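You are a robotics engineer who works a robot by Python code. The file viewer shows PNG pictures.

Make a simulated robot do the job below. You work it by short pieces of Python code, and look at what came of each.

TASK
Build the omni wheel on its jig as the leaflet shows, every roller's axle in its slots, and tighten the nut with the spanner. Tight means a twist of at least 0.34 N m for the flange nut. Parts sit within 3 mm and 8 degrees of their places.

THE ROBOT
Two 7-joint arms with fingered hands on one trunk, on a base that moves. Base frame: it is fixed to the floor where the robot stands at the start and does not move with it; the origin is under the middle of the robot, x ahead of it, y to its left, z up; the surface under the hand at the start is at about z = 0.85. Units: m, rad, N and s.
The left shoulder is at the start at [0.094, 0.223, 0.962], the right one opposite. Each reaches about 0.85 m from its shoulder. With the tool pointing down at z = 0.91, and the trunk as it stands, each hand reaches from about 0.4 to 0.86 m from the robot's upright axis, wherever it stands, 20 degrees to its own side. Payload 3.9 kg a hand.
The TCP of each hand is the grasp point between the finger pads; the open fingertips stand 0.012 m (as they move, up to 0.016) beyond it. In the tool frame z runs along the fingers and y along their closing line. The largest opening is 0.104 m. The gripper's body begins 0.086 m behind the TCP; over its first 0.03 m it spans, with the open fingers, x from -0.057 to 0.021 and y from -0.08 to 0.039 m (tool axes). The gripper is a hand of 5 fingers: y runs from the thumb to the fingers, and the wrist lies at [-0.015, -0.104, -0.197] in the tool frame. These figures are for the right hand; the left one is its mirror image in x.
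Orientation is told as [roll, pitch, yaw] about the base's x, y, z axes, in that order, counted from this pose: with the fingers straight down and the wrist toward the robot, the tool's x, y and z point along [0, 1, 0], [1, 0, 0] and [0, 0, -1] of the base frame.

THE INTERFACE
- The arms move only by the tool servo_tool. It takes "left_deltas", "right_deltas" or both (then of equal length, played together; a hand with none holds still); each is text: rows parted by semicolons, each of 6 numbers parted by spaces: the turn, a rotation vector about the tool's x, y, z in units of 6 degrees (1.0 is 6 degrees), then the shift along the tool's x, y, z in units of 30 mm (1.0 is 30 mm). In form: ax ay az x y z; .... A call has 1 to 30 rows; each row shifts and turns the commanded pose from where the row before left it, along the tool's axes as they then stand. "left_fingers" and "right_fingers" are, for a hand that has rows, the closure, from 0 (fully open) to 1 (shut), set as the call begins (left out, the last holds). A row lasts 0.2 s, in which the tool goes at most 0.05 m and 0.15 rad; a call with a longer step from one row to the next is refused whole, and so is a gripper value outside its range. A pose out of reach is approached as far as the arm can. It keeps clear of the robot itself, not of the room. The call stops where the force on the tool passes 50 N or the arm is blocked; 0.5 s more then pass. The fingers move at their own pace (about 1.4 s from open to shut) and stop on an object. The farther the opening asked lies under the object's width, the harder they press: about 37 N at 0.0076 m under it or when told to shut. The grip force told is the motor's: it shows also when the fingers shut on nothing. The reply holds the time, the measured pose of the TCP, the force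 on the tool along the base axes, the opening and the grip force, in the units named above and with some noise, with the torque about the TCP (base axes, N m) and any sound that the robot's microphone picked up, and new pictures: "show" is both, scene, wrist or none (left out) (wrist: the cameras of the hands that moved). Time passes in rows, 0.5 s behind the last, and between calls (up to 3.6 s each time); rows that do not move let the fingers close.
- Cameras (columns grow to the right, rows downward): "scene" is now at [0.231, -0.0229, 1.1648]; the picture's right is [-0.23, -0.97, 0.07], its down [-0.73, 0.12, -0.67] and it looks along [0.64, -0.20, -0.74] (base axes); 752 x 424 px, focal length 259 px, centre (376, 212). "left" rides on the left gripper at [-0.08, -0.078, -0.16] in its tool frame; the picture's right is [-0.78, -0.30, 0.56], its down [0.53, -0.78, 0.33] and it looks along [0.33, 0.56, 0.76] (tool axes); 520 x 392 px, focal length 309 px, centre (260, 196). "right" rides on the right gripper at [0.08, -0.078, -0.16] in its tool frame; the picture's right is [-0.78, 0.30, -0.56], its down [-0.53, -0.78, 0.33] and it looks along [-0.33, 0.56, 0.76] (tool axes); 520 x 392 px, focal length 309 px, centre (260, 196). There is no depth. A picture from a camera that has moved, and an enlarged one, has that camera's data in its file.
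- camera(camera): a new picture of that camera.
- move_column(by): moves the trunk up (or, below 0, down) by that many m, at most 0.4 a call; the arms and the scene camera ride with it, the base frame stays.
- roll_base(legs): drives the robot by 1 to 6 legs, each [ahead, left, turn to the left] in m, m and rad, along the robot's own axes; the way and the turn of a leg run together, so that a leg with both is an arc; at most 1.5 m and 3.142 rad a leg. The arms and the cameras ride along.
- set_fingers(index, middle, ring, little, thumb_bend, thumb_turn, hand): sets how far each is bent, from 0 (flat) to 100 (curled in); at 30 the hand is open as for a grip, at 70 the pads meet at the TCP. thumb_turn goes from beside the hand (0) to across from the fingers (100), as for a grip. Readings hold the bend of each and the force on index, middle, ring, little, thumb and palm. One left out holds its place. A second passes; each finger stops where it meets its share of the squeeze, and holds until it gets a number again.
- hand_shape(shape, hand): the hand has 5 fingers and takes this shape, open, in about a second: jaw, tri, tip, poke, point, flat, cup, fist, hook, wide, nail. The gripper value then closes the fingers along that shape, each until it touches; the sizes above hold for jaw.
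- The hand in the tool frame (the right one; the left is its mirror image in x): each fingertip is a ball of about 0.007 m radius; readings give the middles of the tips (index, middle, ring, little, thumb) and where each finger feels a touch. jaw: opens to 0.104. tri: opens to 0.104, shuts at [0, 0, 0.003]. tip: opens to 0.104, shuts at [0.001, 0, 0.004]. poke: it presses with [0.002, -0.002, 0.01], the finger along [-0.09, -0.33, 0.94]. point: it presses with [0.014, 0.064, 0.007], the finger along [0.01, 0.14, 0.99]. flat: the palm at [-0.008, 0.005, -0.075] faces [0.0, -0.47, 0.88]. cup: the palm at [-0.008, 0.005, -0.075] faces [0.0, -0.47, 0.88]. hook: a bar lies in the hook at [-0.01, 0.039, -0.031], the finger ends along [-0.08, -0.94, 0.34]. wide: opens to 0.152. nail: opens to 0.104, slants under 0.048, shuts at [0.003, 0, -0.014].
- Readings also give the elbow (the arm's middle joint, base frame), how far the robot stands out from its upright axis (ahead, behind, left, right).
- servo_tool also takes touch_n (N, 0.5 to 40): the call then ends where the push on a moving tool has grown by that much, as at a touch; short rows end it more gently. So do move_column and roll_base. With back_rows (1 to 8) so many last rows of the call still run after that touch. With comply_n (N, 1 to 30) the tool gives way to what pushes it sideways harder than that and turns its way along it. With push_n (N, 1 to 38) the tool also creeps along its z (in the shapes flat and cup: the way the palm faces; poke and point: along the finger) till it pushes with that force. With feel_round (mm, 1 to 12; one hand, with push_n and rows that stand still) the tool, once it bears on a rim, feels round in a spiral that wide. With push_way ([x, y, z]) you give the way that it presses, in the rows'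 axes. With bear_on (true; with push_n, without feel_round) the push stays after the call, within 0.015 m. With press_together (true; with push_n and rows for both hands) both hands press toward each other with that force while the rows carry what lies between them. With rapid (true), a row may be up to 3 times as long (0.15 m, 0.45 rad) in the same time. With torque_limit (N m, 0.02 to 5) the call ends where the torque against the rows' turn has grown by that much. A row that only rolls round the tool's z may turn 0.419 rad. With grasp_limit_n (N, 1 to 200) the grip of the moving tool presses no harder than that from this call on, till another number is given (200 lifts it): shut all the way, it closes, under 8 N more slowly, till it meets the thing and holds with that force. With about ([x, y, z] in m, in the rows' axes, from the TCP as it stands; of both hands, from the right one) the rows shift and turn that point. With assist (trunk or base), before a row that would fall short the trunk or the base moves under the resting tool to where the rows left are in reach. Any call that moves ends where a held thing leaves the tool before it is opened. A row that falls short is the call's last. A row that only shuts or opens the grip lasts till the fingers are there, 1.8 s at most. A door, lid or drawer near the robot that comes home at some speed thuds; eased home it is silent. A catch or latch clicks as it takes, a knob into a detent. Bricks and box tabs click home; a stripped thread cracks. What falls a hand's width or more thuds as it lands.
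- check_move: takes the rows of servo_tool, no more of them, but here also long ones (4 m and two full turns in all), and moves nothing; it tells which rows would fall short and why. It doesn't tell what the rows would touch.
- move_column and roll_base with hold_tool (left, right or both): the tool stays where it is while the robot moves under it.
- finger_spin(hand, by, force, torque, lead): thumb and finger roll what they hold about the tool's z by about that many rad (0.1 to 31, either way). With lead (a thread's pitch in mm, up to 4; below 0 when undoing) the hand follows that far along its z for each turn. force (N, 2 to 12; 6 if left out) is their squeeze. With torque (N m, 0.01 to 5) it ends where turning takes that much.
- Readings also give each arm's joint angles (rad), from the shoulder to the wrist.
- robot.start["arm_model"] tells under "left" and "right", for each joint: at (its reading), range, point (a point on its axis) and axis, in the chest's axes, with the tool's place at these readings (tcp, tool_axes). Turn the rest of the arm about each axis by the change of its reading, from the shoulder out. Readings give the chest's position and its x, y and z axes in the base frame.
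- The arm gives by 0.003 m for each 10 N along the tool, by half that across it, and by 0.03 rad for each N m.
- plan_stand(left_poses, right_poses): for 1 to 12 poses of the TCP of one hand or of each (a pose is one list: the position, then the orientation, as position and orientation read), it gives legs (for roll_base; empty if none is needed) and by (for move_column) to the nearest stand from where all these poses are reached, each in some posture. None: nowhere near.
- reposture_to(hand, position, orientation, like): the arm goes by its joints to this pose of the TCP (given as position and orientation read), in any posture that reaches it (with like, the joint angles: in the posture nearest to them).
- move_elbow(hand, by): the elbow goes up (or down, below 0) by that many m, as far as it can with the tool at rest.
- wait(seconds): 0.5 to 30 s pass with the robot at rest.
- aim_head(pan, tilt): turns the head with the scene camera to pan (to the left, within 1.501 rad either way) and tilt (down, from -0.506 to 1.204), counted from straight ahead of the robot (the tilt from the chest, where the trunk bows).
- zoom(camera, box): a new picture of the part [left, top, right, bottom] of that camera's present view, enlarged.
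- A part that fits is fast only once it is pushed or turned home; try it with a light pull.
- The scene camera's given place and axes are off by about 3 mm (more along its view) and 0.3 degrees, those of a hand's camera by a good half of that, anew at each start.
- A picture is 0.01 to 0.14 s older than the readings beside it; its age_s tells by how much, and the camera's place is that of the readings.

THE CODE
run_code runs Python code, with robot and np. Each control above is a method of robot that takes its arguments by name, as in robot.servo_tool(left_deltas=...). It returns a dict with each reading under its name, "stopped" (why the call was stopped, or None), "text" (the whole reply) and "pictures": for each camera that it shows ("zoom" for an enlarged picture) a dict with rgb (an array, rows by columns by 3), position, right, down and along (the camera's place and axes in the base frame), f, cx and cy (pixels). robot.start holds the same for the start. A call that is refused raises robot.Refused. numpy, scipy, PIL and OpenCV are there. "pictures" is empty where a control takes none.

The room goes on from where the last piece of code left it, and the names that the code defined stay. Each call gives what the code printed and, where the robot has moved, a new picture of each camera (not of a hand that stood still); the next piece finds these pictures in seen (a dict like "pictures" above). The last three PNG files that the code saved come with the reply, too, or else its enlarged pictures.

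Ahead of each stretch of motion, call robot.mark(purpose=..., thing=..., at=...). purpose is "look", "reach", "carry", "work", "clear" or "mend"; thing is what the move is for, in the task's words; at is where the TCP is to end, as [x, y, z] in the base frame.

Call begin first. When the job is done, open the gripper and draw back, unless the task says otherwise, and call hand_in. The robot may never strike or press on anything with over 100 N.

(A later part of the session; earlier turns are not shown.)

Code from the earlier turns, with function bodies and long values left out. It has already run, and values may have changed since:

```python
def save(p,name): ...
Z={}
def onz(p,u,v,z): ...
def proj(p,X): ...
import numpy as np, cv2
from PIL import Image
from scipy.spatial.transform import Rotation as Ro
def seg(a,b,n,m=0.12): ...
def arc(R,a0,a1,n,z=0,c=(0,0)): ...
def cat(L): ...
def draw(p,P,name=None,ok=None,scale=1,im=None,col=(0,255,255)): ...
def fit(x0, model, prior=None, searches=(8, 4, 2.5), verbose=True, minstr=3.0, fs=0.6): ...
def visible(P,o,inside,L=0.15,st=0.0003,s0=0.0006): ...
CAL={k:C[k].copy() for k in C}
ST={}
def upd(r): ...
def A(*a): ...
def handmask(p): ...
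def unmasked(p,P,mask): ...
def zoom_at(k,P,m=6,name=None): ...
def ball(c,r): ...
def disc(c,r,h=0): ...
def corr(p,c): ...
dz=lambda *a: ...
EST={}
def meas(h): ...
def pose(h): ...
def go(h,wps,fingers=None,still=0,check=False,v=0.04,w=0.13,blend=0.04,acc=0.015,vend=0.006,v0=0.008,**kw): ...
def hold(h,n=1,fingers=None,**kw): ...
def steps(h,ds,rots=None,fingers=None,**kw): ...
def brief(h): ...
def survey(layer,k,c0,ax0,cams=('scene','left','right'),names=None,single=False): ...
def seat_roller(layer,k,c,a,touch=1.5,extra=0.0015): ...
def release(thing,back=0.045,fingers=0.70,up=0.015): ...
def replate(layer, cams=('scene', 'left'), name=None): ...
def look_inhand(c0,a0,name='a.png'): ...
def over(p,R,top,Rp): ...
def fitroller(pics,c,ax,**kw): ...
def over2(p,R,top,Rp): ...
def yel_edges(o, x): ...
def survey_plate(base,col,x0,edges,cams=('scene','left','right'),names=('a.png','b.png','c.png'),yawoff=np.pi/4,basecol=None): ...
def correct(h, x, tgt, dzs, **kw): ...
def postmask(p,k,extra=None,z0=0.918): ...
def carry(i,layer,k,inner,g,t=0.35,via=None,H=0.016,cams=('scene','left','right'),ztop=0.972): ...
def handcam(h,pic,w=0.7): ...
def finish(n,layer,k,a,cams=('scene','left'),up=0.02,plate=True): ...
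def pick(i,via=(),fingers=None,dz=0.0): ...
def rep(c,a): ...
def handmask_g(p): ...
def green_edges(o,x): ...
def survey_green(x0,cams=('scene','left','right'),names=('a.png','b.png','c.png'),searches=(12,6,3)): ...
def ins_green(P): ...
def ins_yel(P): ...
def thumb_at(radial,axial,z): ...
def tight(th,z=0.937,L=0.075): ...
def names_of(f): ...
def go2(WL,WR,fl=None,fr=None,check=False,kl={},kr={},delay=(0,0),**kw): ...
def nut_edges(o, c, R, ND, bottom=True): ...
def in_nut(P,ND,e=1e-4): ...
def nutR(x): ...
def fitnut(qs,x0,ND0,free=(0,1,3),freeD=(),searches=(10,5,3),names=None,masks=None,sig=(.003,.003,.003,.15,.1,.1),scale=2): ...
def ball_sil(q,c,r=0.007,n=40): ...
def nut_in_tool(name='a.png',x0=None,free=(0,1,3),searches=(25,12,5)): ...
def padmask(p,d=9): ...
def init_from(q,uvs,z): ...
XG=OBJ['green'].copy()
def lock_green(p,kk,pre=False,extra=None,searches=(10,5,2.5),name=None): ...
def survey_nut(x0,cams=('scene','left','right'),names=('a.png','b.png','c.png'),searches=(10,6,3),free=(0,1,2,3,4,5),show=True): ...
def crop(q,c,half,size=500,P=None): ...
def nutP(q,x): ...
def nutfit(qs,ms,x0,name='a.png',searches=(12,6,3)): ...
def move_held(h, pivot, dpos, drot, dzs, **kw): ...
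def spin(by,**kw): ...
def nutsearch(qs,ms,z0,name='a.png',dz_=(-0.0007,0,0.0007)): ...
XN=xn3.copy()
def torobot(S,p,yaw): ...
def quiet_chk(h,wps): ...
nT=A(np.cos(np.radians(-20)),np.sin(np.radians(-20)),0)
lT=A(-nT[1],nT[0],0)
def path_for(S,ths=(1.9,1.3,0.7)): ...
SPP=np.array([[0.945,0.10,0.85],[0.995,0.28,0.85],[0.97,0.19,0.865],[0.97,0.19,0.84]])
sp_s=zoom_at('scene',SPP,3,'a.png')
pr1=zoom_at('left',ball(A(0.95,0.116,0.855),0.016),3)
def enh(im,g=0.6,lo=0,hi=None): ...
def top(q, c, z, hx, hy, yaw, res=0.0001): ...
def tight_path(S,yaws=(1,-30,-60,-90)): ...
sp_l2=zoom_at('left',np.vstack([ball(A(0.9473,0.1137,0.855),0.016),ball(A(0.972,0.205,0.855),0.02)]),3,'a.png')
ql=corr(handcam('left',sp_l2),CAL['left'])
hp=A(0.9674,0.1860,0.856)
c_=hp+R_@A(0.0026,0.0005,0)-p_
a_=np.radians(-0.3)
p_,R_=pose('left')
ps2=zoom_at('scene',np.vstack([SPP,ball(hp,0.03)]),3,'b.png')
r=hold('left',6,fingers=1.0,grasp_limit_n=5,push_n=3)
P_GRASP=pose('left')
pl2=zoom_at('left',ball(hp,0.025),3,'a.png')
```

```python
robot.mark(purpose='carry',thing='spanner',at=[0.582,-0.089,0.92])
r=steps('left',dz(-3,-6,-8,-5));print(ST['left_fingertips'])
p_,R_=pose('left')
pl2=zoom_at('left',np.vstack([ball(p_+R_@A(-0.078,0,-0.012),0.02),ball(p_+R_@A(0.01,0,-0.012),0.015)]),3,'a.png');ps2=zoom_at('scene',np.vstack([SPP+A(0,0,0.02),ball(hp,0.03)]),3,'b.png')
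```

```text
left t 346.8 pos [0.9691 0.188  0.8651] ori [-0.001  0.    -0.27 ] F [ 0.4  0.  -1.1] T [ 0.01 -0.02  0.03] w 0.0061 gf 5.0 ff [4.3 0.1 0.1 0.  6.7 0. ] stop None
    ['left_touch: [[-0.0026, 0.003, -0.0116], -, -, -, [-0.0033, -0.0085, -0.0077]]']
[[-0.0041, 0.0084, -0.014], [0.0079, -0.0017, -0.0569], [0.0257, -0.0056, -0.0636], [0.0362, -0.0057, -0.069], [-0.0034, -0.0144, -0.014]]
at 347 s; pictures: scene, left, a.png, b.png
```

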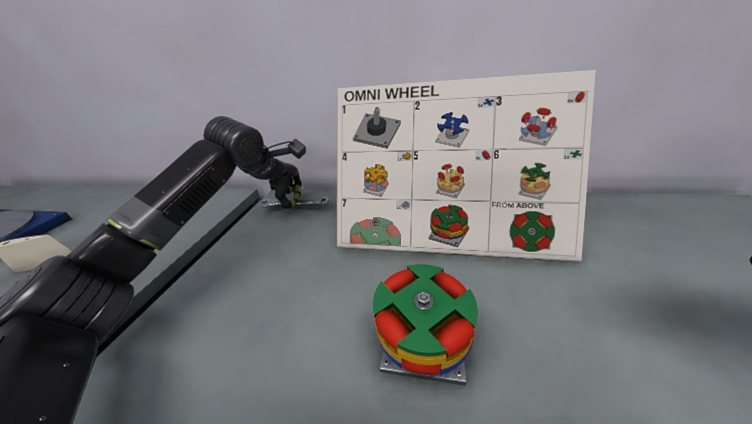

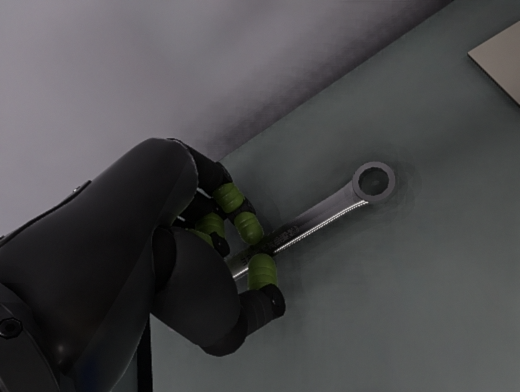

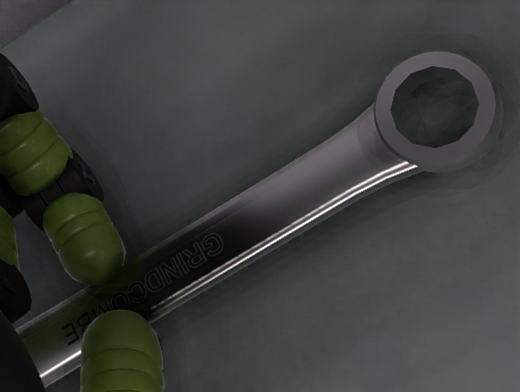

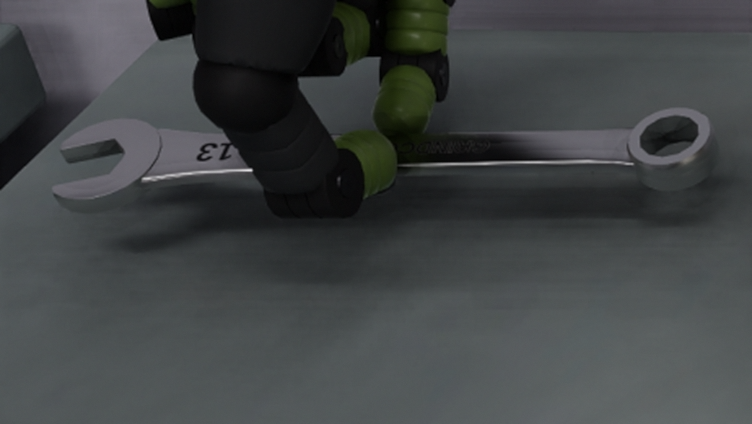

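```python
ims=[]
for q in (corr(Z['lspan'],CAL['left']),corr(Z['lspan2'],CAL['left']),corr(sp_s,CAL['scene'])):
    print(q['f'],q['position'])
    ims.append(enh(top(q,(0.9858,0.2567),0.8562,0.021,0.021,np.radians(75.1),8e-5),0.9))
Image.fromarray(np.hstack(ims)).save('a.png')
Z['lift1']=(handcam('left',pl2),ps2,pose('left'))
```

```text
1603.9874992362634 [0.5099 0.037  1.2973]
1002.4796910153474 [0.7082 0.1162 1.0566]
2557.6978370111437 [0.3944 0.0487 1.1834]
at 347 s; pictures: a.png
```

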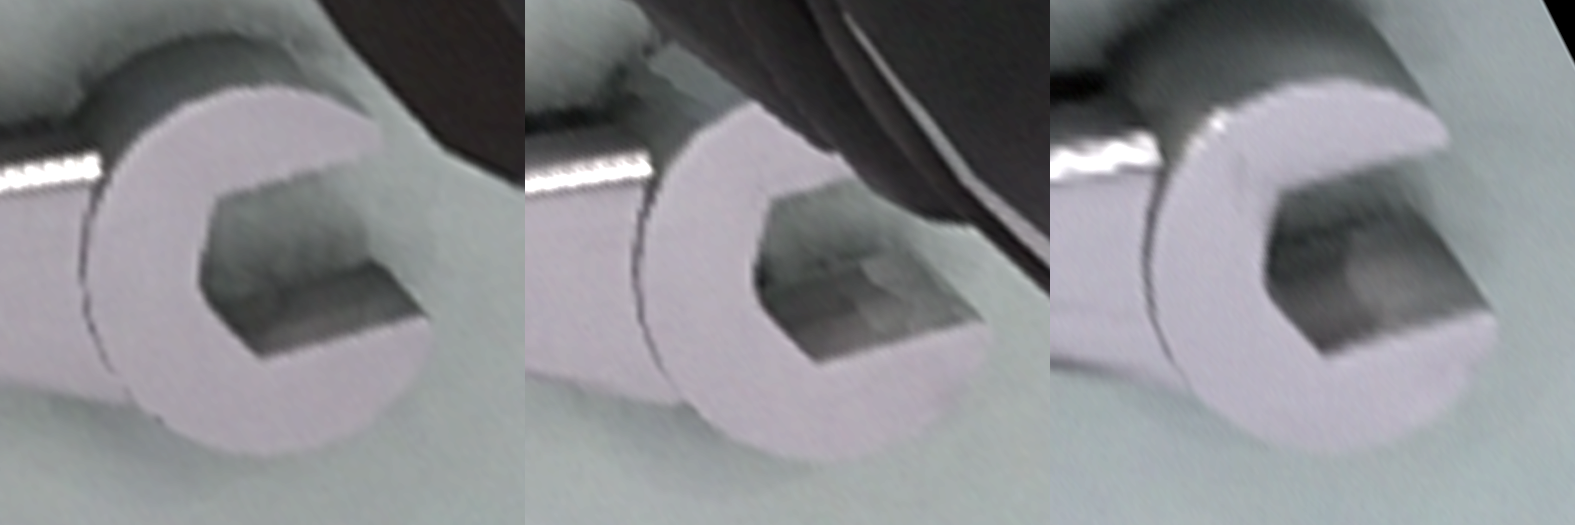

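```python
J15=np.radians(15);eJ=A(np.cos(J15),np.sin(J15),0);fJ=A(-np.sin(J15),np.cos(J15),0)
px=np.array([(350,112),(310,94),(270,87),(230,89),(190,101),(150,126),(160,425),(205,447),(255,455),(305,450),(350,433),(390,402),(418,365)],float)
HO=np.c_[(px[:,0]-240)*8e-5,-(px[:,1]-277.5)*8e-5]
def poly(Pp):
    Pp=np.array(Pp);T=np.gradient(Pp,axis=0);return Pp,T/np.linalg.norm(T,axis=1)[:,None]
# spanner frame: origin at the jaw's inner corner line (middle), mid-plane; x from ring to jaw.  SD = L, ring half thickness, head half thickness, jaw half width, ring R, bore R, handle half thickness
def sp_parts(SD):
    L,tr,th,w,Rr,Rb,t=SD;rc=A(-L,0,0);an=np.arange(13)*np.pi/6;V=np.c_[np.cos(an),np.sin(an),0*an]*Rb+rc;up=A(0,0,1)
    d={}
    d['ring']=arc(Rr,0,2*np.pi*35/36,36,tr,c=(-L,0))
    d['bore']=cat([seg(V[i]+up*tr,V[i+1]+up*tr,3,0.2) for i in range(12)])
    d['boreb']=cat([seg(V[i]-up*tr,V[i+1]-up*tr,3,0.2) for i in range(12)])
    d['jaw']=cat([seg(s*w*fJ+up*th,s*w*fJ+eJ*0.0132+up*th,10,0.06) for s in (1,-1)]+[seg(s*w*fJ+up*th,-eJ*0.0034+up*th,5,0.2) for s in (1,-1)])
    d['jawb']=cat([seg(s*w*fJ-up*th,s*w*fJ+eJ*0.0132-up*th,10,0.06) for s in (1,-1)])
    H=np.c_[HO,np.full(len(HO),th)]
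    d['head']=cat([poly(H[:6]),poly(H[6:])])
    return d
def in_sp(P,SD,e=1.5e-4):
    L,tr,th,w,Rr,Rb,t=SD;x,y,z=P[...,0],P[...,1],np.abs(P[...,2]);r=np.hypot(x+L,y)
    a=x*eJ[0]+y*eJ[1];b=np.abs(x*fJ[0]+y*fJ[1])
    head=(np.hypot(x-0.002,y-0.0006)<0.014)&(z<th-e)&~((b<w+e)&(a>-0.0034*(1-b/w)-e))
    return ((r>Rb+e)&(r<Rr)&(z<tr-e))|head|((x>-L+0.009)&(x<-0.008)&(np.abs(y)<0.006)&(z<t))
def spR(x): return Ro.from_euler('ZYX',[x[3],x[5],x[4]]).as_matrix()   # yaw, roll (about its length), pitch
def sp_edges(SD,parts=None):
    d=sp_parts(SD);return cat([d[k] for k in (parts or d)])
def sp_vis(q,x,SD,mask=None,parts=None):
    R=spR(x);E=sp_edges(SD,parts);v=visible(E[0],R.T@(q['position']-x[:3]),lambda P:in_sp(P,SD),L=0.04,st=0.0002,s0=0.0005)
    uv=proj(q,x[:3]+E[0]@R.T);H_,W_=q['rgb'].shape[:2];v&=(uv[:,0]>6)&(uv[:,0]<W_-6)&(uv[:,1]>6)&(uv[:,1]<H_-6)
    if mask is not None: v&=unmasked(q,x[:3]+E[0]@R.T,mask)
    return v
SD=np.array([0.1455,0.00425,0.003,0.00668,0.0102,0.0075,0.0019])
QT=[corr(Z['lspan'],CAL['left']),corr(Z['lspan2'],CAL['left']),corr(sp_s,CAL['scene']),corr(Z['span_before'][3],CAL['left']),ql if False else corr(handcam('left',pr1),CAL['left'])]
QT=QT[:4]
e_=A(np.cos(np.radians(75.1)),np.sin(np.radians(75.1)),0);f_=A(-e_[1],e_[0],0)
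def jaw0(u,v): return A(0.9858,0.2567,0.8532)+e_*((u-262.5)*8e-5)+f_*((262.5-v)*8e-5)
X0=[np.r_[jaw0(240,277.5),np.radians(74.3),0,0.008],np.r_[jaw0(795-525,282),np.radians(74.6),0,0.008],np.r_[jaw0(1303-1050,274),np.radians(74.7),0,0.008],np.r_[A(0.9473,0.1137,0.8545)+0.1455*A(np.cos(1.298),np.sin(1.298),-0.008),1.298,0,0.008]]
MK=[handmask(QT[0])&False,None,None,None]
m1=np.zeros(QT[1]['rgb'].shape[:2],bool);g_=cv2.GaussianBlur(QT[1]['rgb'],(0,0),1.5).max(2);
KV=[sp_vis(q,x,SD) for q,x in zip(QT,X0)]
E0=sp_edges(SD)[0];KV[1]&=~((E0[:,0]>-0.002)&(E0[:,1]>0.004))
def unp(v):
    SDv=SD.copy();SDv[:6]=v[:6];pitch=(SDv[1]-SDv[2])/SDv[0]
    return SDv,[np.r_[v[6+3*i:8+3*i],0.8502+SDv[2],v[8+3*i],0,pitch] for i in range(len(QT))]
def model(v):
    SDv,Xs_=unp(v);E=sp_edges(SDv);return [(q,x[:3]+E[0][k]@spR(x).T,E[1][k]@spR(x).T) for q,x,k in zip(QT,Xs_,KV)]
v0=np.r_[SD[:6],np.concatenate([[x[0],x[1],x[3]] for x in X0])];sg=np.r_[[.003,.001,.001,.0005,.001,.0005],[.003,.003,.01]*len(QT)]
v,me=fit(v0,model,lambda v:(v-v0)/sg,(10,6,3,2),minstr=2.0)
SD,Xs_=unp(v);print(SD*1000);[print(x[:3],np.degrees(x[3])) for x in Xs_]
for i,nm in zip((0,2,3),('a.png','b.png','c.png')): m=model(v)[i];draw(m[0],m[1],nm,me[i][2],2)
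```

```text
fit [(137, 137, 0.2), (111, 120, 0.16), (124, 127, 0.17), (48, 85, 0.65)]
[145.1598   4.5116   3.6219   6.6315   7.2398   7.4318   1.9   ]
[0.9846 0.2536 0.8538] 75.06492155155314
[0.9855 0.2544 0.8538] 74.93374797401205
[0.9838 0.2546 0.8538] 75.60647629689275
[0.987  0.2535 0.8538] 74.41786223937305
at 347 s; pictures: a.png, b.png, c.png
```

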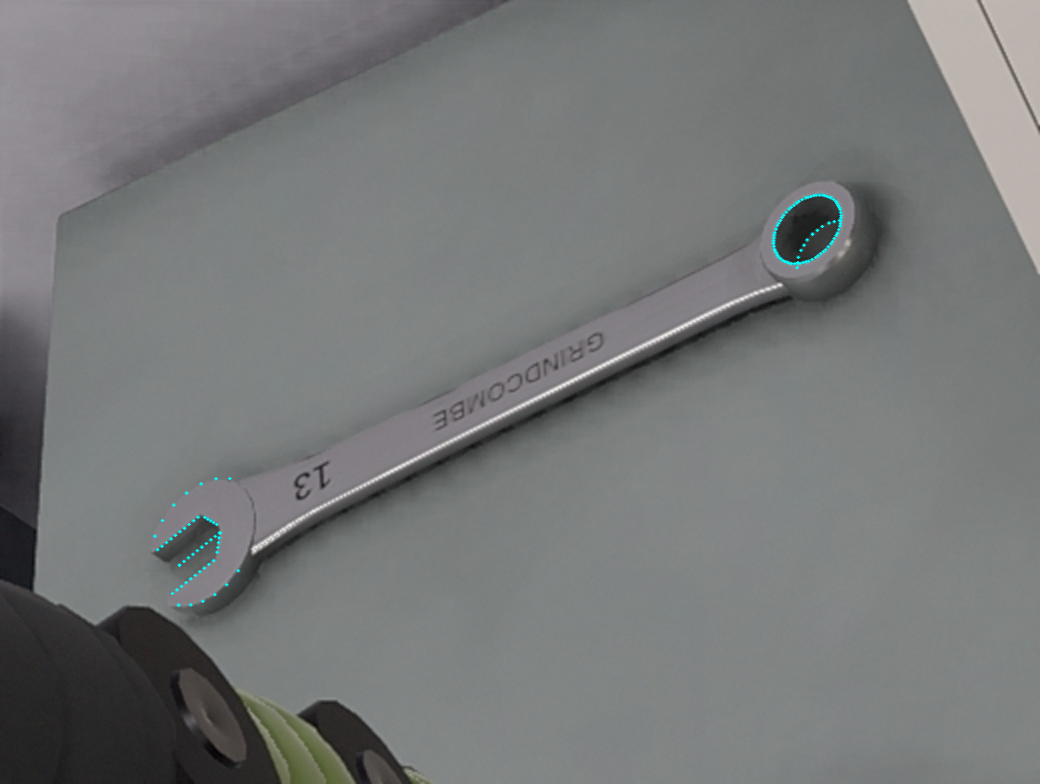

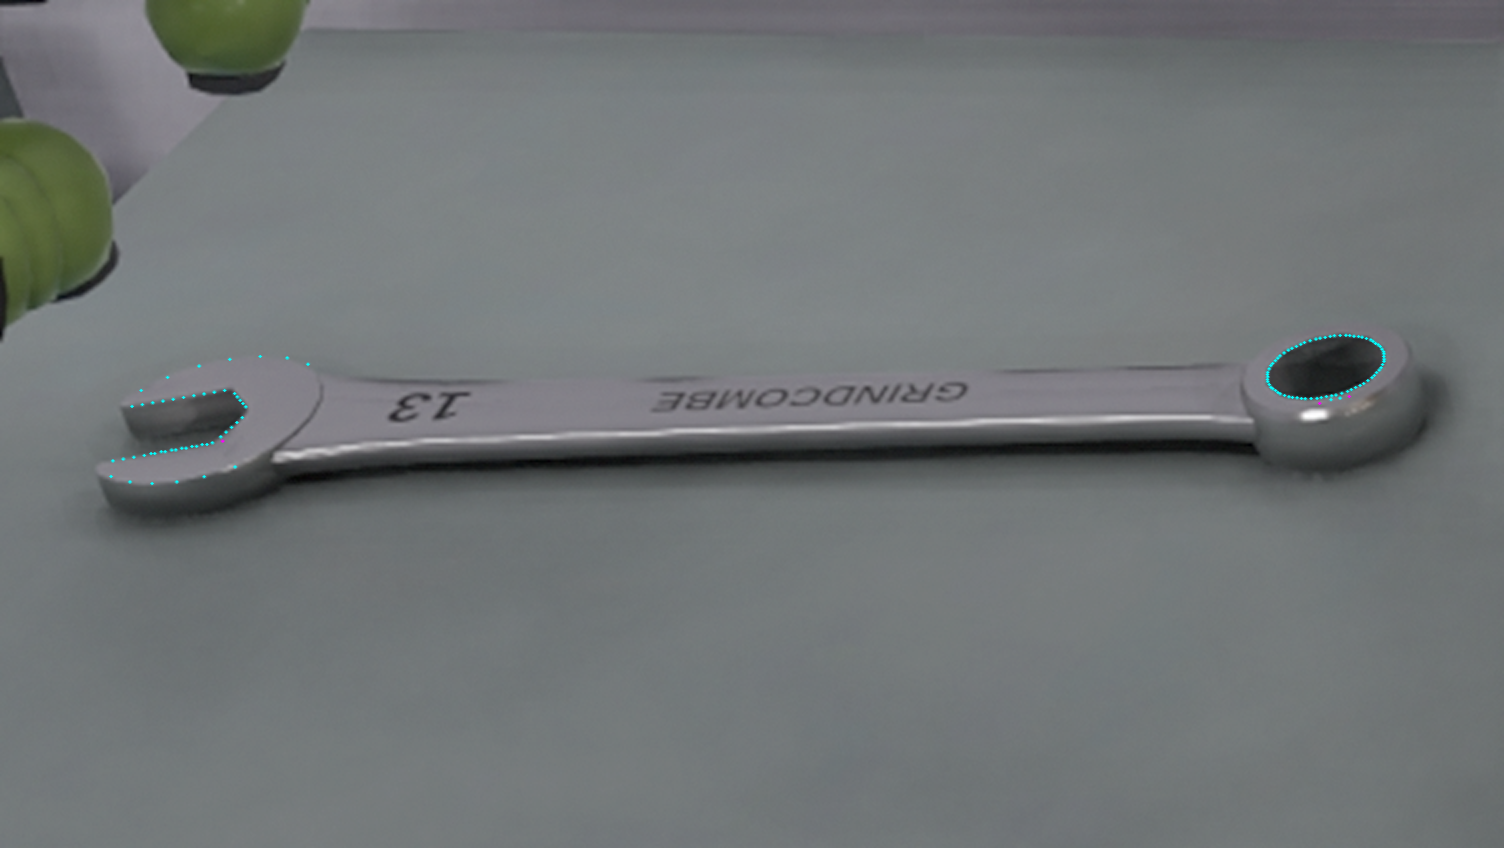

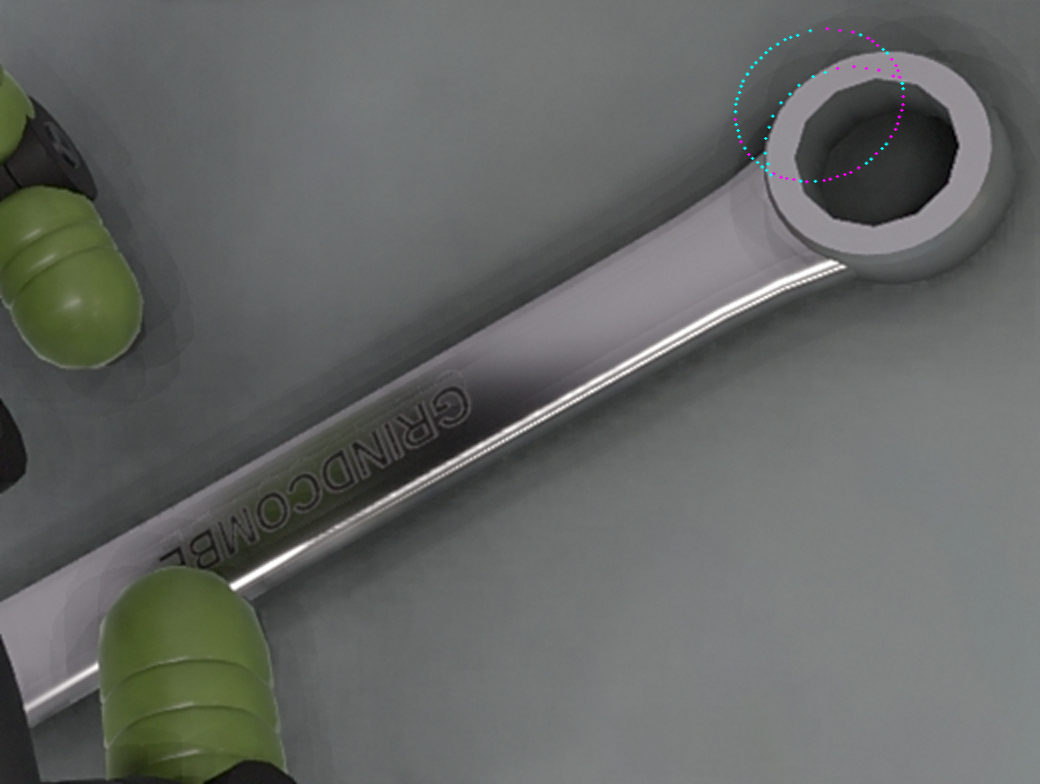

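```python
PARTS=('bore','boreb','jaw','jawb','head')
SD=np.array([0.1452,0.0043,0.0031,0.00665,0.0105,0.00745,0.0019])
QT=QT[:3]+[corr(pr1,CAL['left'])]
rc_=onz(QT[3],582/2,345/2,0.8588);X0=[np.r_[x[:2],0.8533,x[3],0,0.008] for x in Xs_[:3]]+[np.r_[rc_[:2]+0.1452*np.array([np.cos(1.31),np.sin(1.31)]),0.8533,1.31,0,0.008]]
E0=sp_edges(SD,PARTS)[0];KV=[sp_vis(q,x,SD,parts=PARTS) for q,x in zip(QT,X0)];KV[1]&=~((E0[:,0]>-0.002)&(E0[:,1]>0.004))
def model(v):
    SDv,Xs_=unp(v);E=sp_edges(SDv,PARTS);return [(q,x[:3]+E[0][k]@spR(x).T,E[1][k]@spR(x).T) for q,x,k in zip(QT,Xs_,KV)]
v0=np.r_[SD[:6],np.concatenate([[x[0],x[1],x[3]] for x in X0])]
v,me=fit(v0,model,lambda v:(v-v0)/sg,(8,5,3,2),minstr=1.5)
SD,Xs_=unp(v);print(SD*1000);[print(x[:3],np.degrees(x[3])) for x in Xs_]
XS_HOME=Xs_[2].copy()
for i,nm in zip((0,3),('a.png','b.png')): m=model(v)[i];draw(m[0],m[1],nm,me[i][2],2)
def fitsp(qs,x0,masks=None,searches=(12,6,3),free=(0,1,2,3,4,5),offs=False,names=None,parts=PARTS,sig=(.004,.004,.004,.05,.1,.05)):
    x0=np.array(x0,float);free=list(free);E=sp_edges(SD,parts);masks=masks or [None]*len(qs)
    K=[sp_vis(q,x0,SD,m,parts) for q,m in zip(qs,masks)];no=3*(len(qs)-1) if offs else 0
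    def full(v): x=x0.copy();x[free]=v[:len(free)];return x
    def model(v):
        x=full(v);R=spR(x);out=[]
        for i,(q,k) in enumerate(zip(qs,K)):
            o=v[len(free)+3*(i-1):len(free)+3*i] if (offs and i) else 0
            out.append((q,x[:3]+o+E[0][k]@R.T,E[1][k]@R.T))
        return out
    v0=np.r_[x0[free],np.zeros(no)];sg=np.r_[np.array(sig)[free],np.full(no,0.0015)]
    v,me=fit(v0,model,lambda v:(v-v0)/sg,searches,minstr=1.5)
    if names:
        for m,e,nm in zip(model(v),me,names): draw(m[0],m[1],nm,e[2],2)
    if offs:print('offsets mm',(v[len(free):]*1000).round(2))
    return full(v)
def init_sp(q,uv_ring,uv_jaw,zr,zj,roll):
    a=onz(q,*uv_ring,zr+SD[1]);b=onz(q,*uv_jaw,zj+SD[2]);a=a-A(0,0,SD[1]);b=b-A(0,0,SD[2]);d=b-a
    return np.r_[b,np.arctan2(d[1],d[0]),roll,-np.arctan2(d[2],np.hypot(d[0],d[1]))]
qs1=corr(Z['lift1'][1],CAL['scene'])
x0=init_sp(qs1,(669,135),(118,151),0.875,0.8745,np.radians(-14));print(x0)
x1=fitsp([qs1],x0,searches=(10,6,3),names=['c.png']);print(x1[:3],np.degrees(x1[3:]))
```

```text
fit [(100, 100, 0.23), (73, 83, 0.15), (88, 91, 0.2), (47, 50, 0.24)]
[145.1015   4.5441   3.6691   6.6531  10.5      7.4907   1.9   ]
[0.9845 0.2535 0.8539] 75.09258175917898
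[0.9853 0.2544 0.8539] 74.97035886858765
[0.9837 0.2545 0.8539] 75.61975767026324
[0.9839 0.2534 0.8539] 74.97808647594273
[ 0.9819  0.2518  0.8745  1.2924 -0.2443  0.0034]
fit [(90, 98, 0.17)]
[0.9832 0.2536 0.8731] [ 76.0297 -12.1854  -0.4246]
at 347 s; pictures: a.png, b.png, c.png
```

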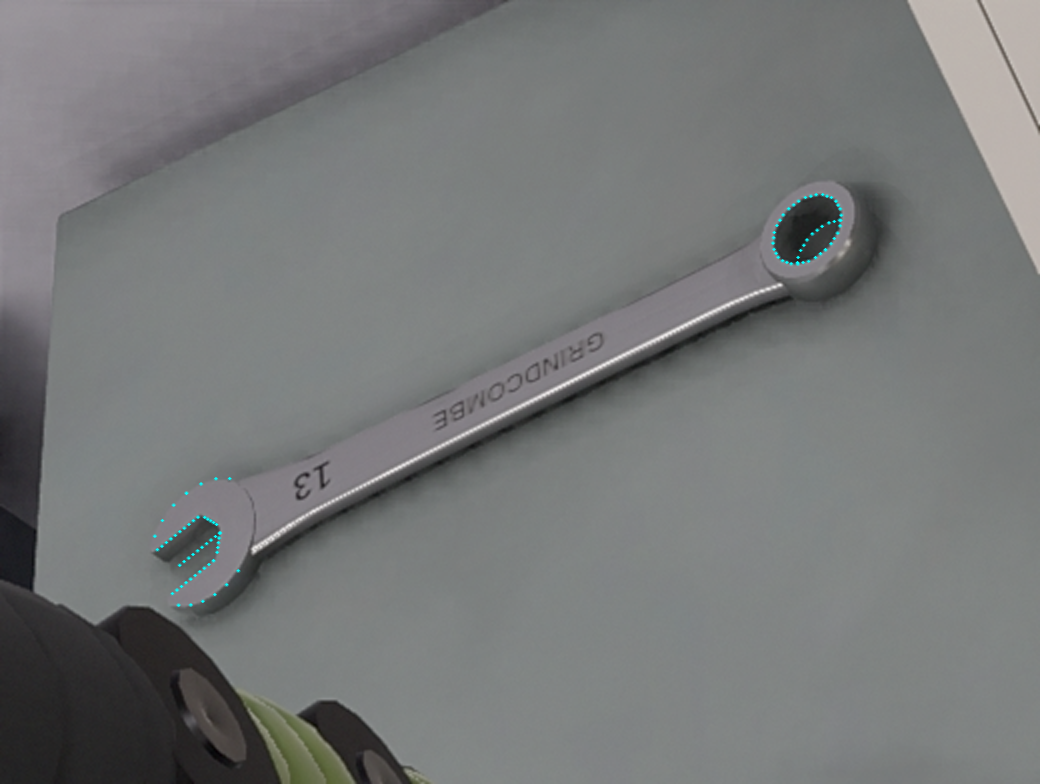

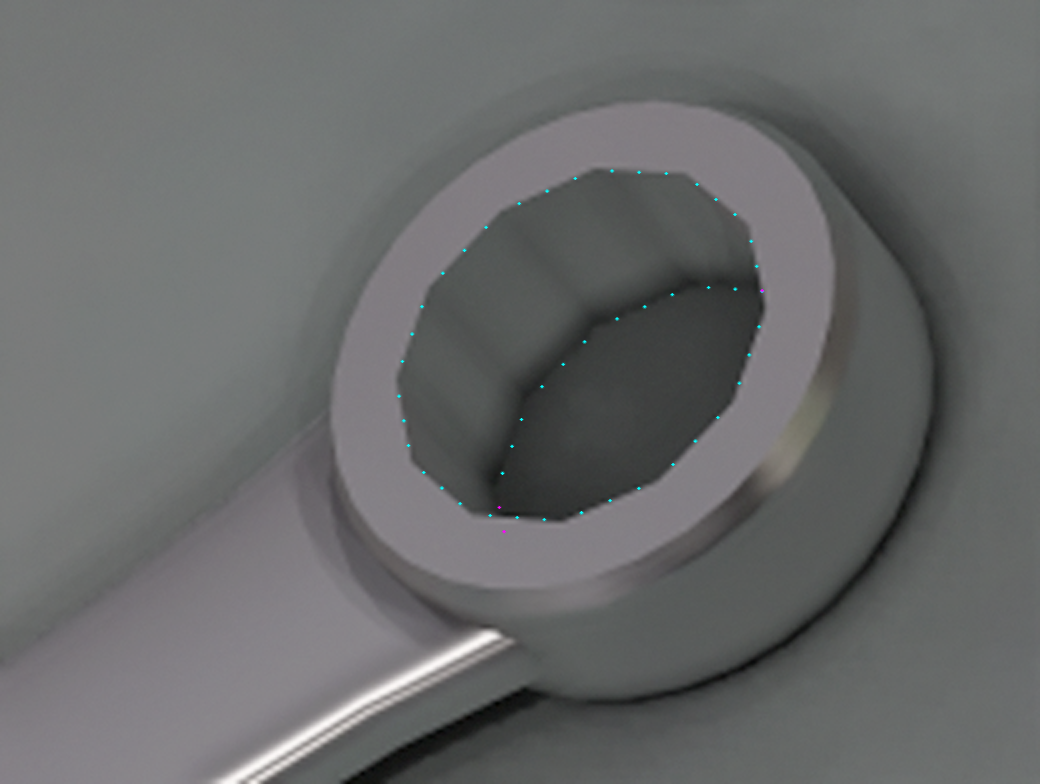

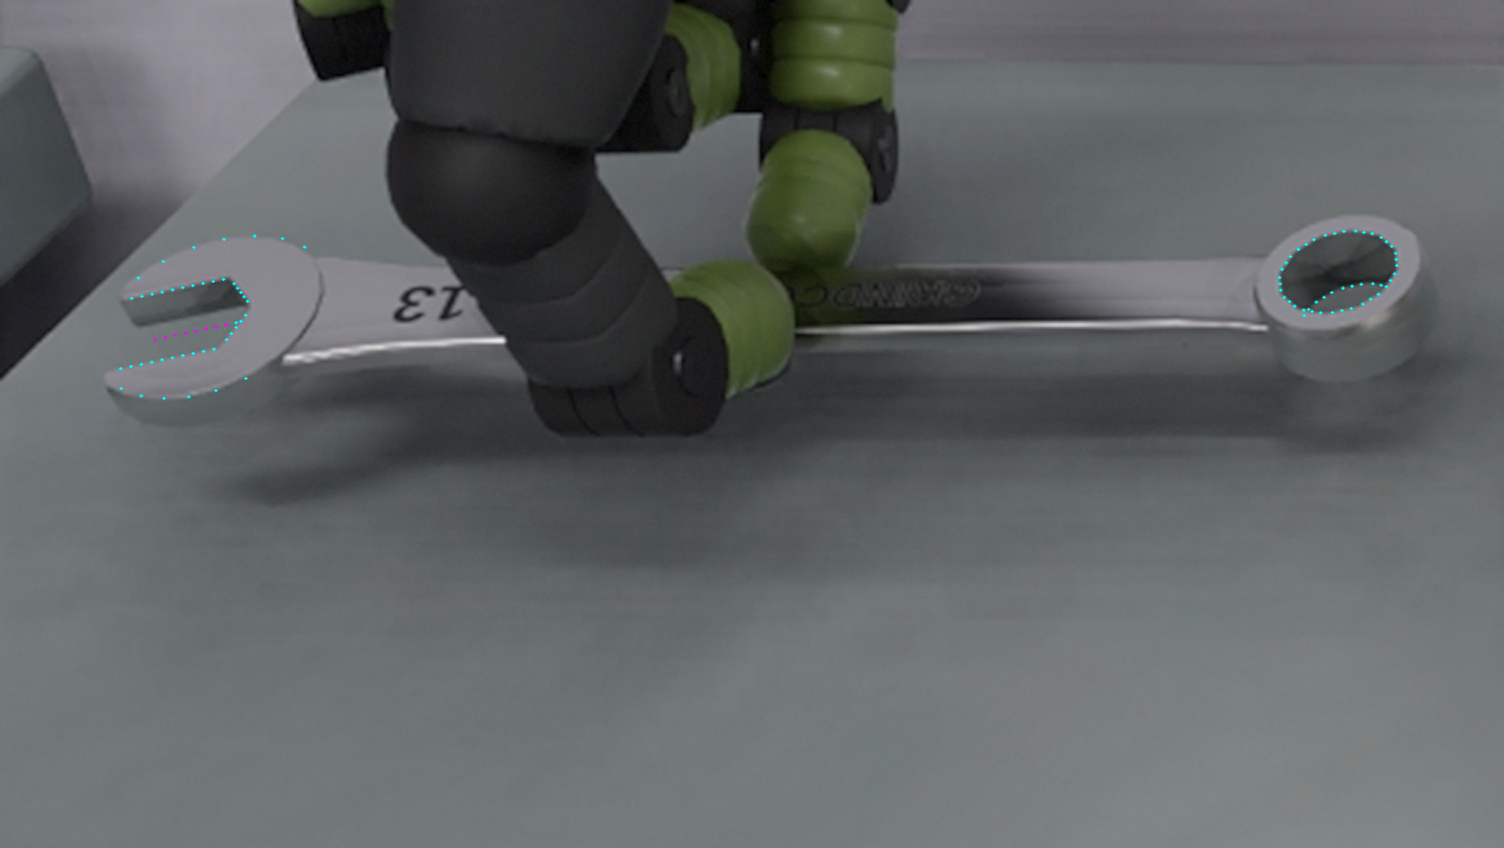

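```python
SD[1]=0.0044;SD[2]=0.0027
def sp_pics(x,names=('a.png','b.png')):
    R=spR(x);rc=x[:3]+R@A(-SD[0],0,0)
    pl=zoom_at('left',np.vstack([ball(rc,0.018),ball(x[:3]+R@A(-0.075,0,0),0.012)]),3)
    ps=zoom_at('scene',np.vstack([ball(rc,0.02),ball(x[:3],0.022)]),3)
    return corr(handcam('left',pl),CAL['left']),corr(ps,CAL['scene'])
ql1=corr(Z['lift1'][0],CAL['left'])
x1=fitsp([qs1],x1,searches=(8,4,2.5));print(x1[:3],np.degrees(x1[3:]))
r=robot.wait(seconds=3);upd(r);brief('left');print(ST['left_fingertips'])
ql2,qs2=sp_pics(x1)
x2=fitsp([qs2],x1,searches=(10,6,3),names=['c.png']);print(x2[:3],np.degrees(x2[3:]))
def tooltop(q,pR,z=-0.012):
    p,R=pR;u=np.arange(-0.095,0.015,1e-4);v=np.arange(-0.02,0.02,1e-4);U,V=np.meshgrid(u,v)
    P=p+np.stack([U,V,0*U+z],-1)@R.T;uv=proj(q,P.reshape(-1,3)).reshape(*U.shape,2).astype(np.float32);return cv2.remap(q['rgb'],uv[...,0],uv[...,1],cv2.INTER_CUBIC)
Image.fromarray(np.vstack([enh(tooltop(ql1,Z['lift1'][2])),enh(tooltop(ql2,pose('left')))])).save('a.png')
```

```text
fit [(99, 99, 0.24)]
[0.9826 0.2535 0.8742] [ 76.0263 -11.9681  -0.7209]
left t 349.8 pos [0.9692 0.1882 0.8646] ori [ 0.     0.003 -0.272] F [-0.2 -0.5 -0.9] T [-0.03  0.04 -0.01] w 0.0057 gf 4.5 ff [4.7 0.1 0.1 0.  7.6 0.1] stop None
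    ['left_touch: [[-0.0032, 0.005, -0.0111], -, -, -, [-0.0022, -0.009, -0.0086]]']
[[-0.0039, 0.009, -0.0123], [0.0079, -0.0017, -0.0569], [0.0257, -0.0056, -0.0636], [0.0362, -0.0057, -0.069], [-0.0034, -0.0144, -0.014]]
fit [(98, 99, 0.27)]
[0.9842 0.2538 0.8738] [75.7145 -8.4463 -0.9523]
at 350 s; pictures: scene, c.png, a.png
```

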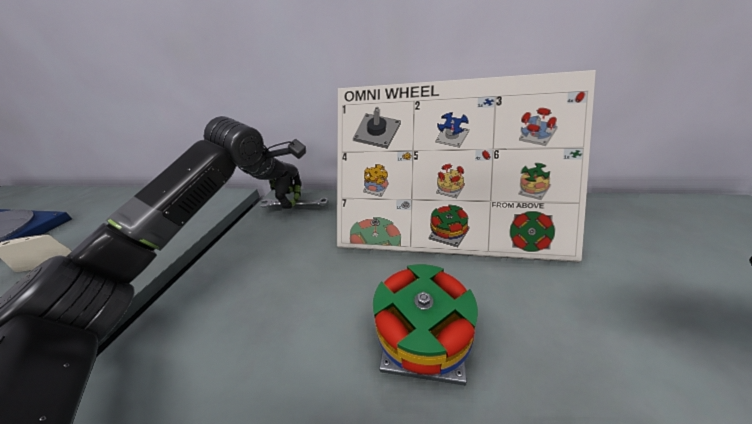

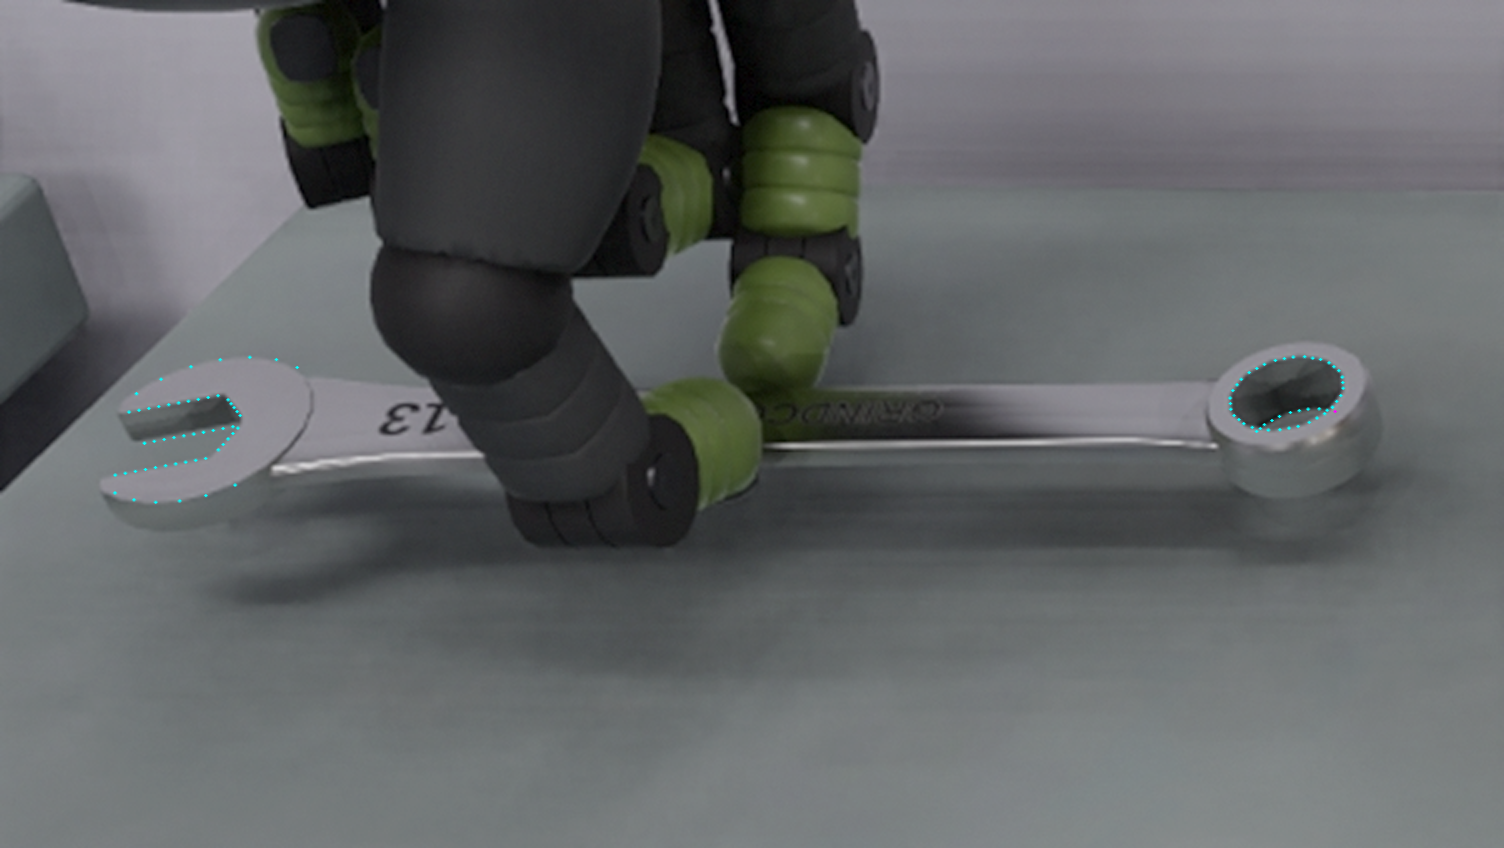

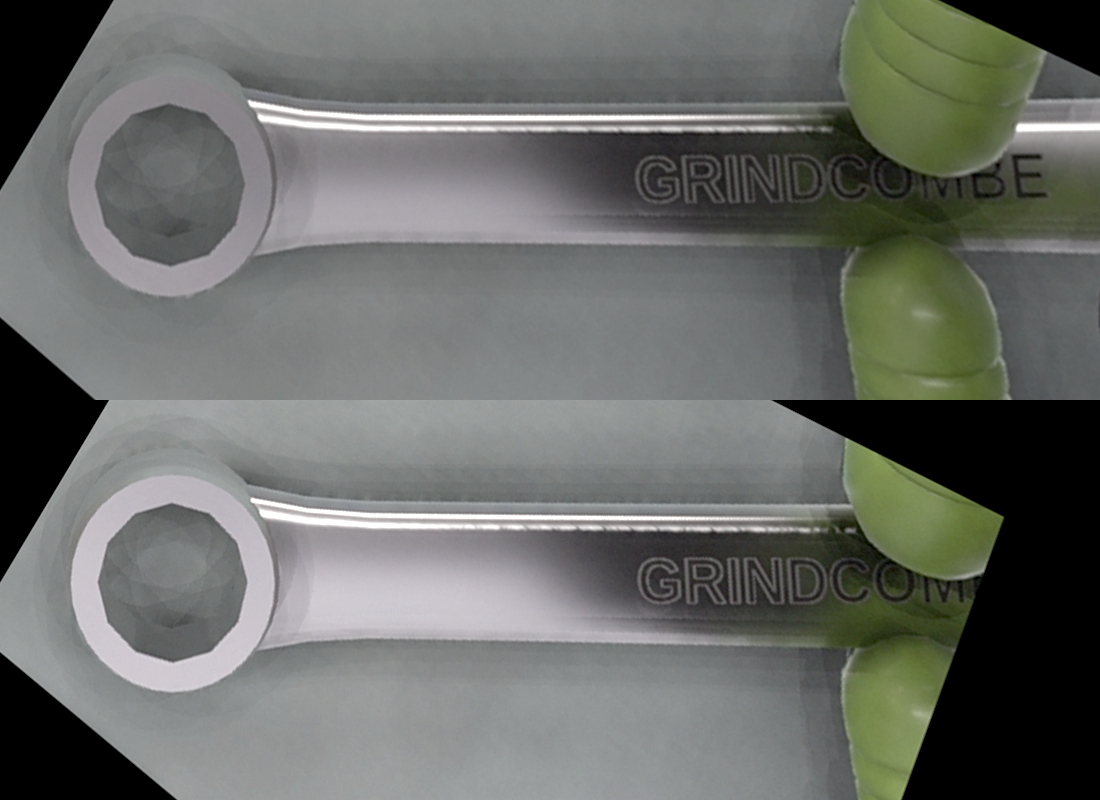

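```python
p_,R_=pose('left');GS=(R_.T@(x2[:3]-p_),R_.T@spR(x2));print(GS[0]*1000)
P_HOME=(P_GRASP[0].copy(),P_GRASP[1].copy());S_HOME=list(ST['robot x, y, heading'])
tg=nT*0.67+lT*0.515+A(0,0,0.975)
robot.mark(purpose='carry',thing='spanner',at=[0.585,-0.107,0.945])
r=go('left',[(p_+A(-0.01,0.008,0.045),R_),(tg,R_)],v=0.035,acc=0.01,blend=0.04)
r=robot.roll_base(legs=[[-0.15,-0.16,0.0]]);upd(r)
for h in ('left','right'): EST[h]=list(meas(h))+[1];brief(h)
print(r['stopped'],ST['robot x, y, heading'],ST['left_fingertips'])
def sp_now():
    p,R=pose('left');Rs=R@GS[1];e=Ro.from_matrix(Rs).as_euler('ZYX');return np.r_[p+R@GS[0],e[0],e[2],e[1]]
x3=sp_now();ql3,qs3=sp_pics(x3);save(qs3,'b.png')
Image.fromarray(np.vstack([enh(tooltop(ql1,Z['lift1'][2])),enh(tooltop(ql3,pose('left')))])).save('a.png')
```

```text
[67.6783 -3.2239 -8.383 ]
left t 352.2 pos [0.8054 0.2557 0.9738] ori [ 0.     0.001 -0.27 ] F [-0.6  0.6 -0.6] T [ 0.   -0.03  0.  ] w 0.0055 gf 4.7 ff [5.  0.1 0.  0.1 8.2 0. ] stop None
    ['left_touch: [[-0.0026, 0.0041, -0.0096], -, -, -, [-0.0023, -0.0086, -0.0078]]']
    rows 10 read off mm [-0.3  0.9 -1.2] deg [ 0.11  0.09 -0.03]
left t 354.4 pos [0.602  0.1741 0.9741] ori [ 0.     0.001 -0.272] F [-0.4 -0.6 -0.4] T [-0.01  0.01  0.01] w 0.0055 gf 4.9 ff [5.1 0.  0.  0.  8.2 0.1] stop None
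    ['left_touch: [[-0.0026, 0.0042, -0.009], -, -, -, [-0.0037, -0.0085, -0.008]]']
right t 354.4 pos [ 0.2478 -0.391   0.9902] ori [ 0.003 -0.005  0.744] F [ 0.2 -0.7 -0.8] T [-0.01  0.01 -0.02] w 0.0611 gf 0.0 ff [0.  0.1 0.1 0.  0.1 0. ] stop None
None [-0.0365, 0.0481, -0.455] [[-0.0026, 0.0084, -0.0127], [0.0079, -0.0017, -0.0569], [0.0257, -0.0056, -0.0636], [0.0362, -0.0057, -0.069], [-0.0034, -0.0144, -0.014]]
at 354 s; pictures: scene, right, left, b.png, a.png
```

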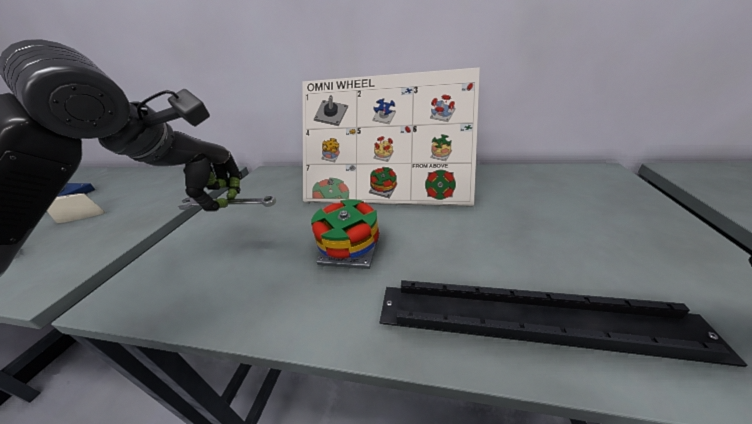

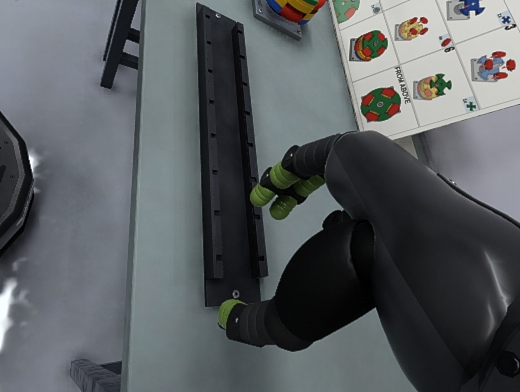

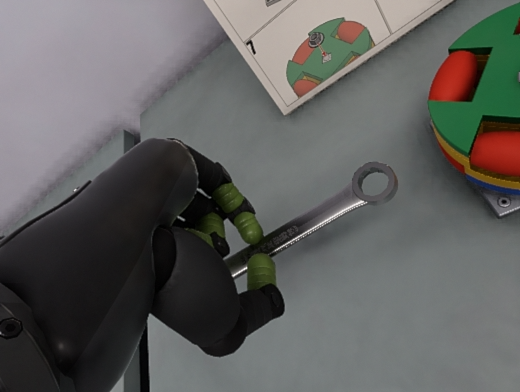

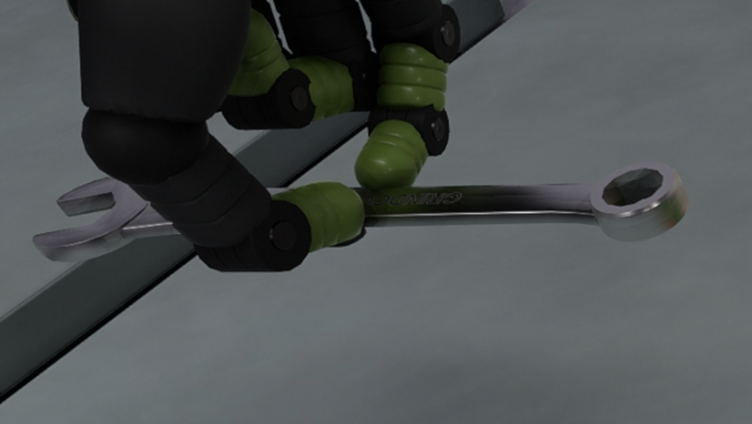

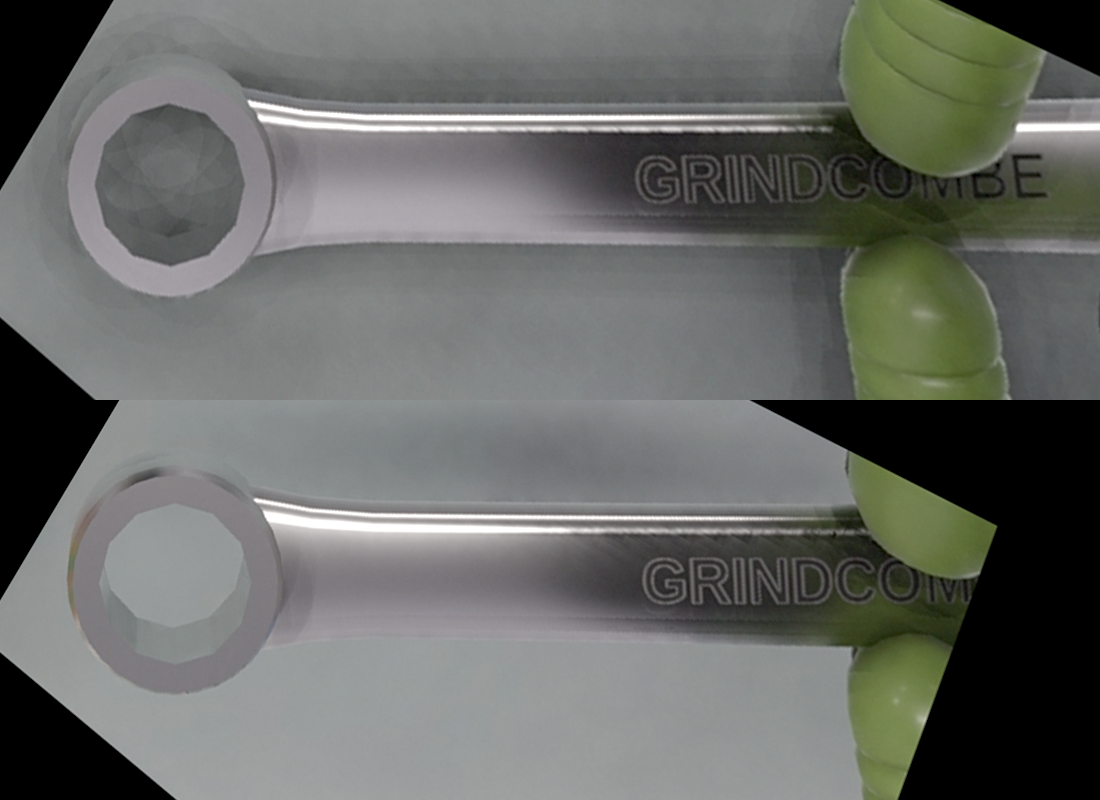

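```python
def dark_or_pad(p,d=9):
    im=cv2.GaussianBlur(p['rgb'],(0,0),1.5).astype(float);m=(im.max(2)<42).astype(np.uint8);m=cv2.morphologyEx(m,cv2.MORPH_OPEN,np.ones((25,25),np.uint8))
    return (cv2.dilate(m,np.ones((d,d),np.uint8))>0)|padmask(p,d)
x0=init_sp(qs3,(633,186),(113,208),x3[2]+0.0005,x3[2],np.radians(-8));print(x3,x0)
x4=fitsp([qs3],x0,masks=[dark_or_pad(qs3)],searches=(10,6,3),names=['c.png']);print(x4[:3],np.degrees(x4[3:]))
x5=fitsp([ql3],x3,searches=(20,10,5,3),names=['b.png'],parts=('bore','boreb'),sig=(.004,.004,.002,.02,.1,.02));print(x5[:3],np.degrees(x5[3:]))
pg=zoom_at('scene',disc(XG[:3],0.062),3);qg=lock_green(pg,'scene',searches=(30,12,5,2.5))
XN2=nutfit([qg],[None],XN,'a.png',searches=(6,3))
```

```text
[ 0.6171  0.2402  0.9825  1.3189 -0.1454 -0.0182] [ 0.6177  0.2387  0.9825  1.3023 -0.1396  0.0035]
fit [(85, 87, 0.21)]
[0.6181 0.241  0.983 ] [75.0813 -7.8852 -0.2003]
fit [(53, 54, 0.07)]
[0.6165 0.2401 0.9834] [74.9512 -7.3686  0.2062]
  lock scene n 186 plate seen off mm [ 0.51 -0.13  0.  ]
fit [(95, 96, 0.28)]
fit [(95, 96, 0.27)]
nut - stud mm [-1.21 -0.26 -7.05] yaw,tilt [16.29 -0.18  0.23]
at 354 s; pictures: c.png, b.png, a.png
```

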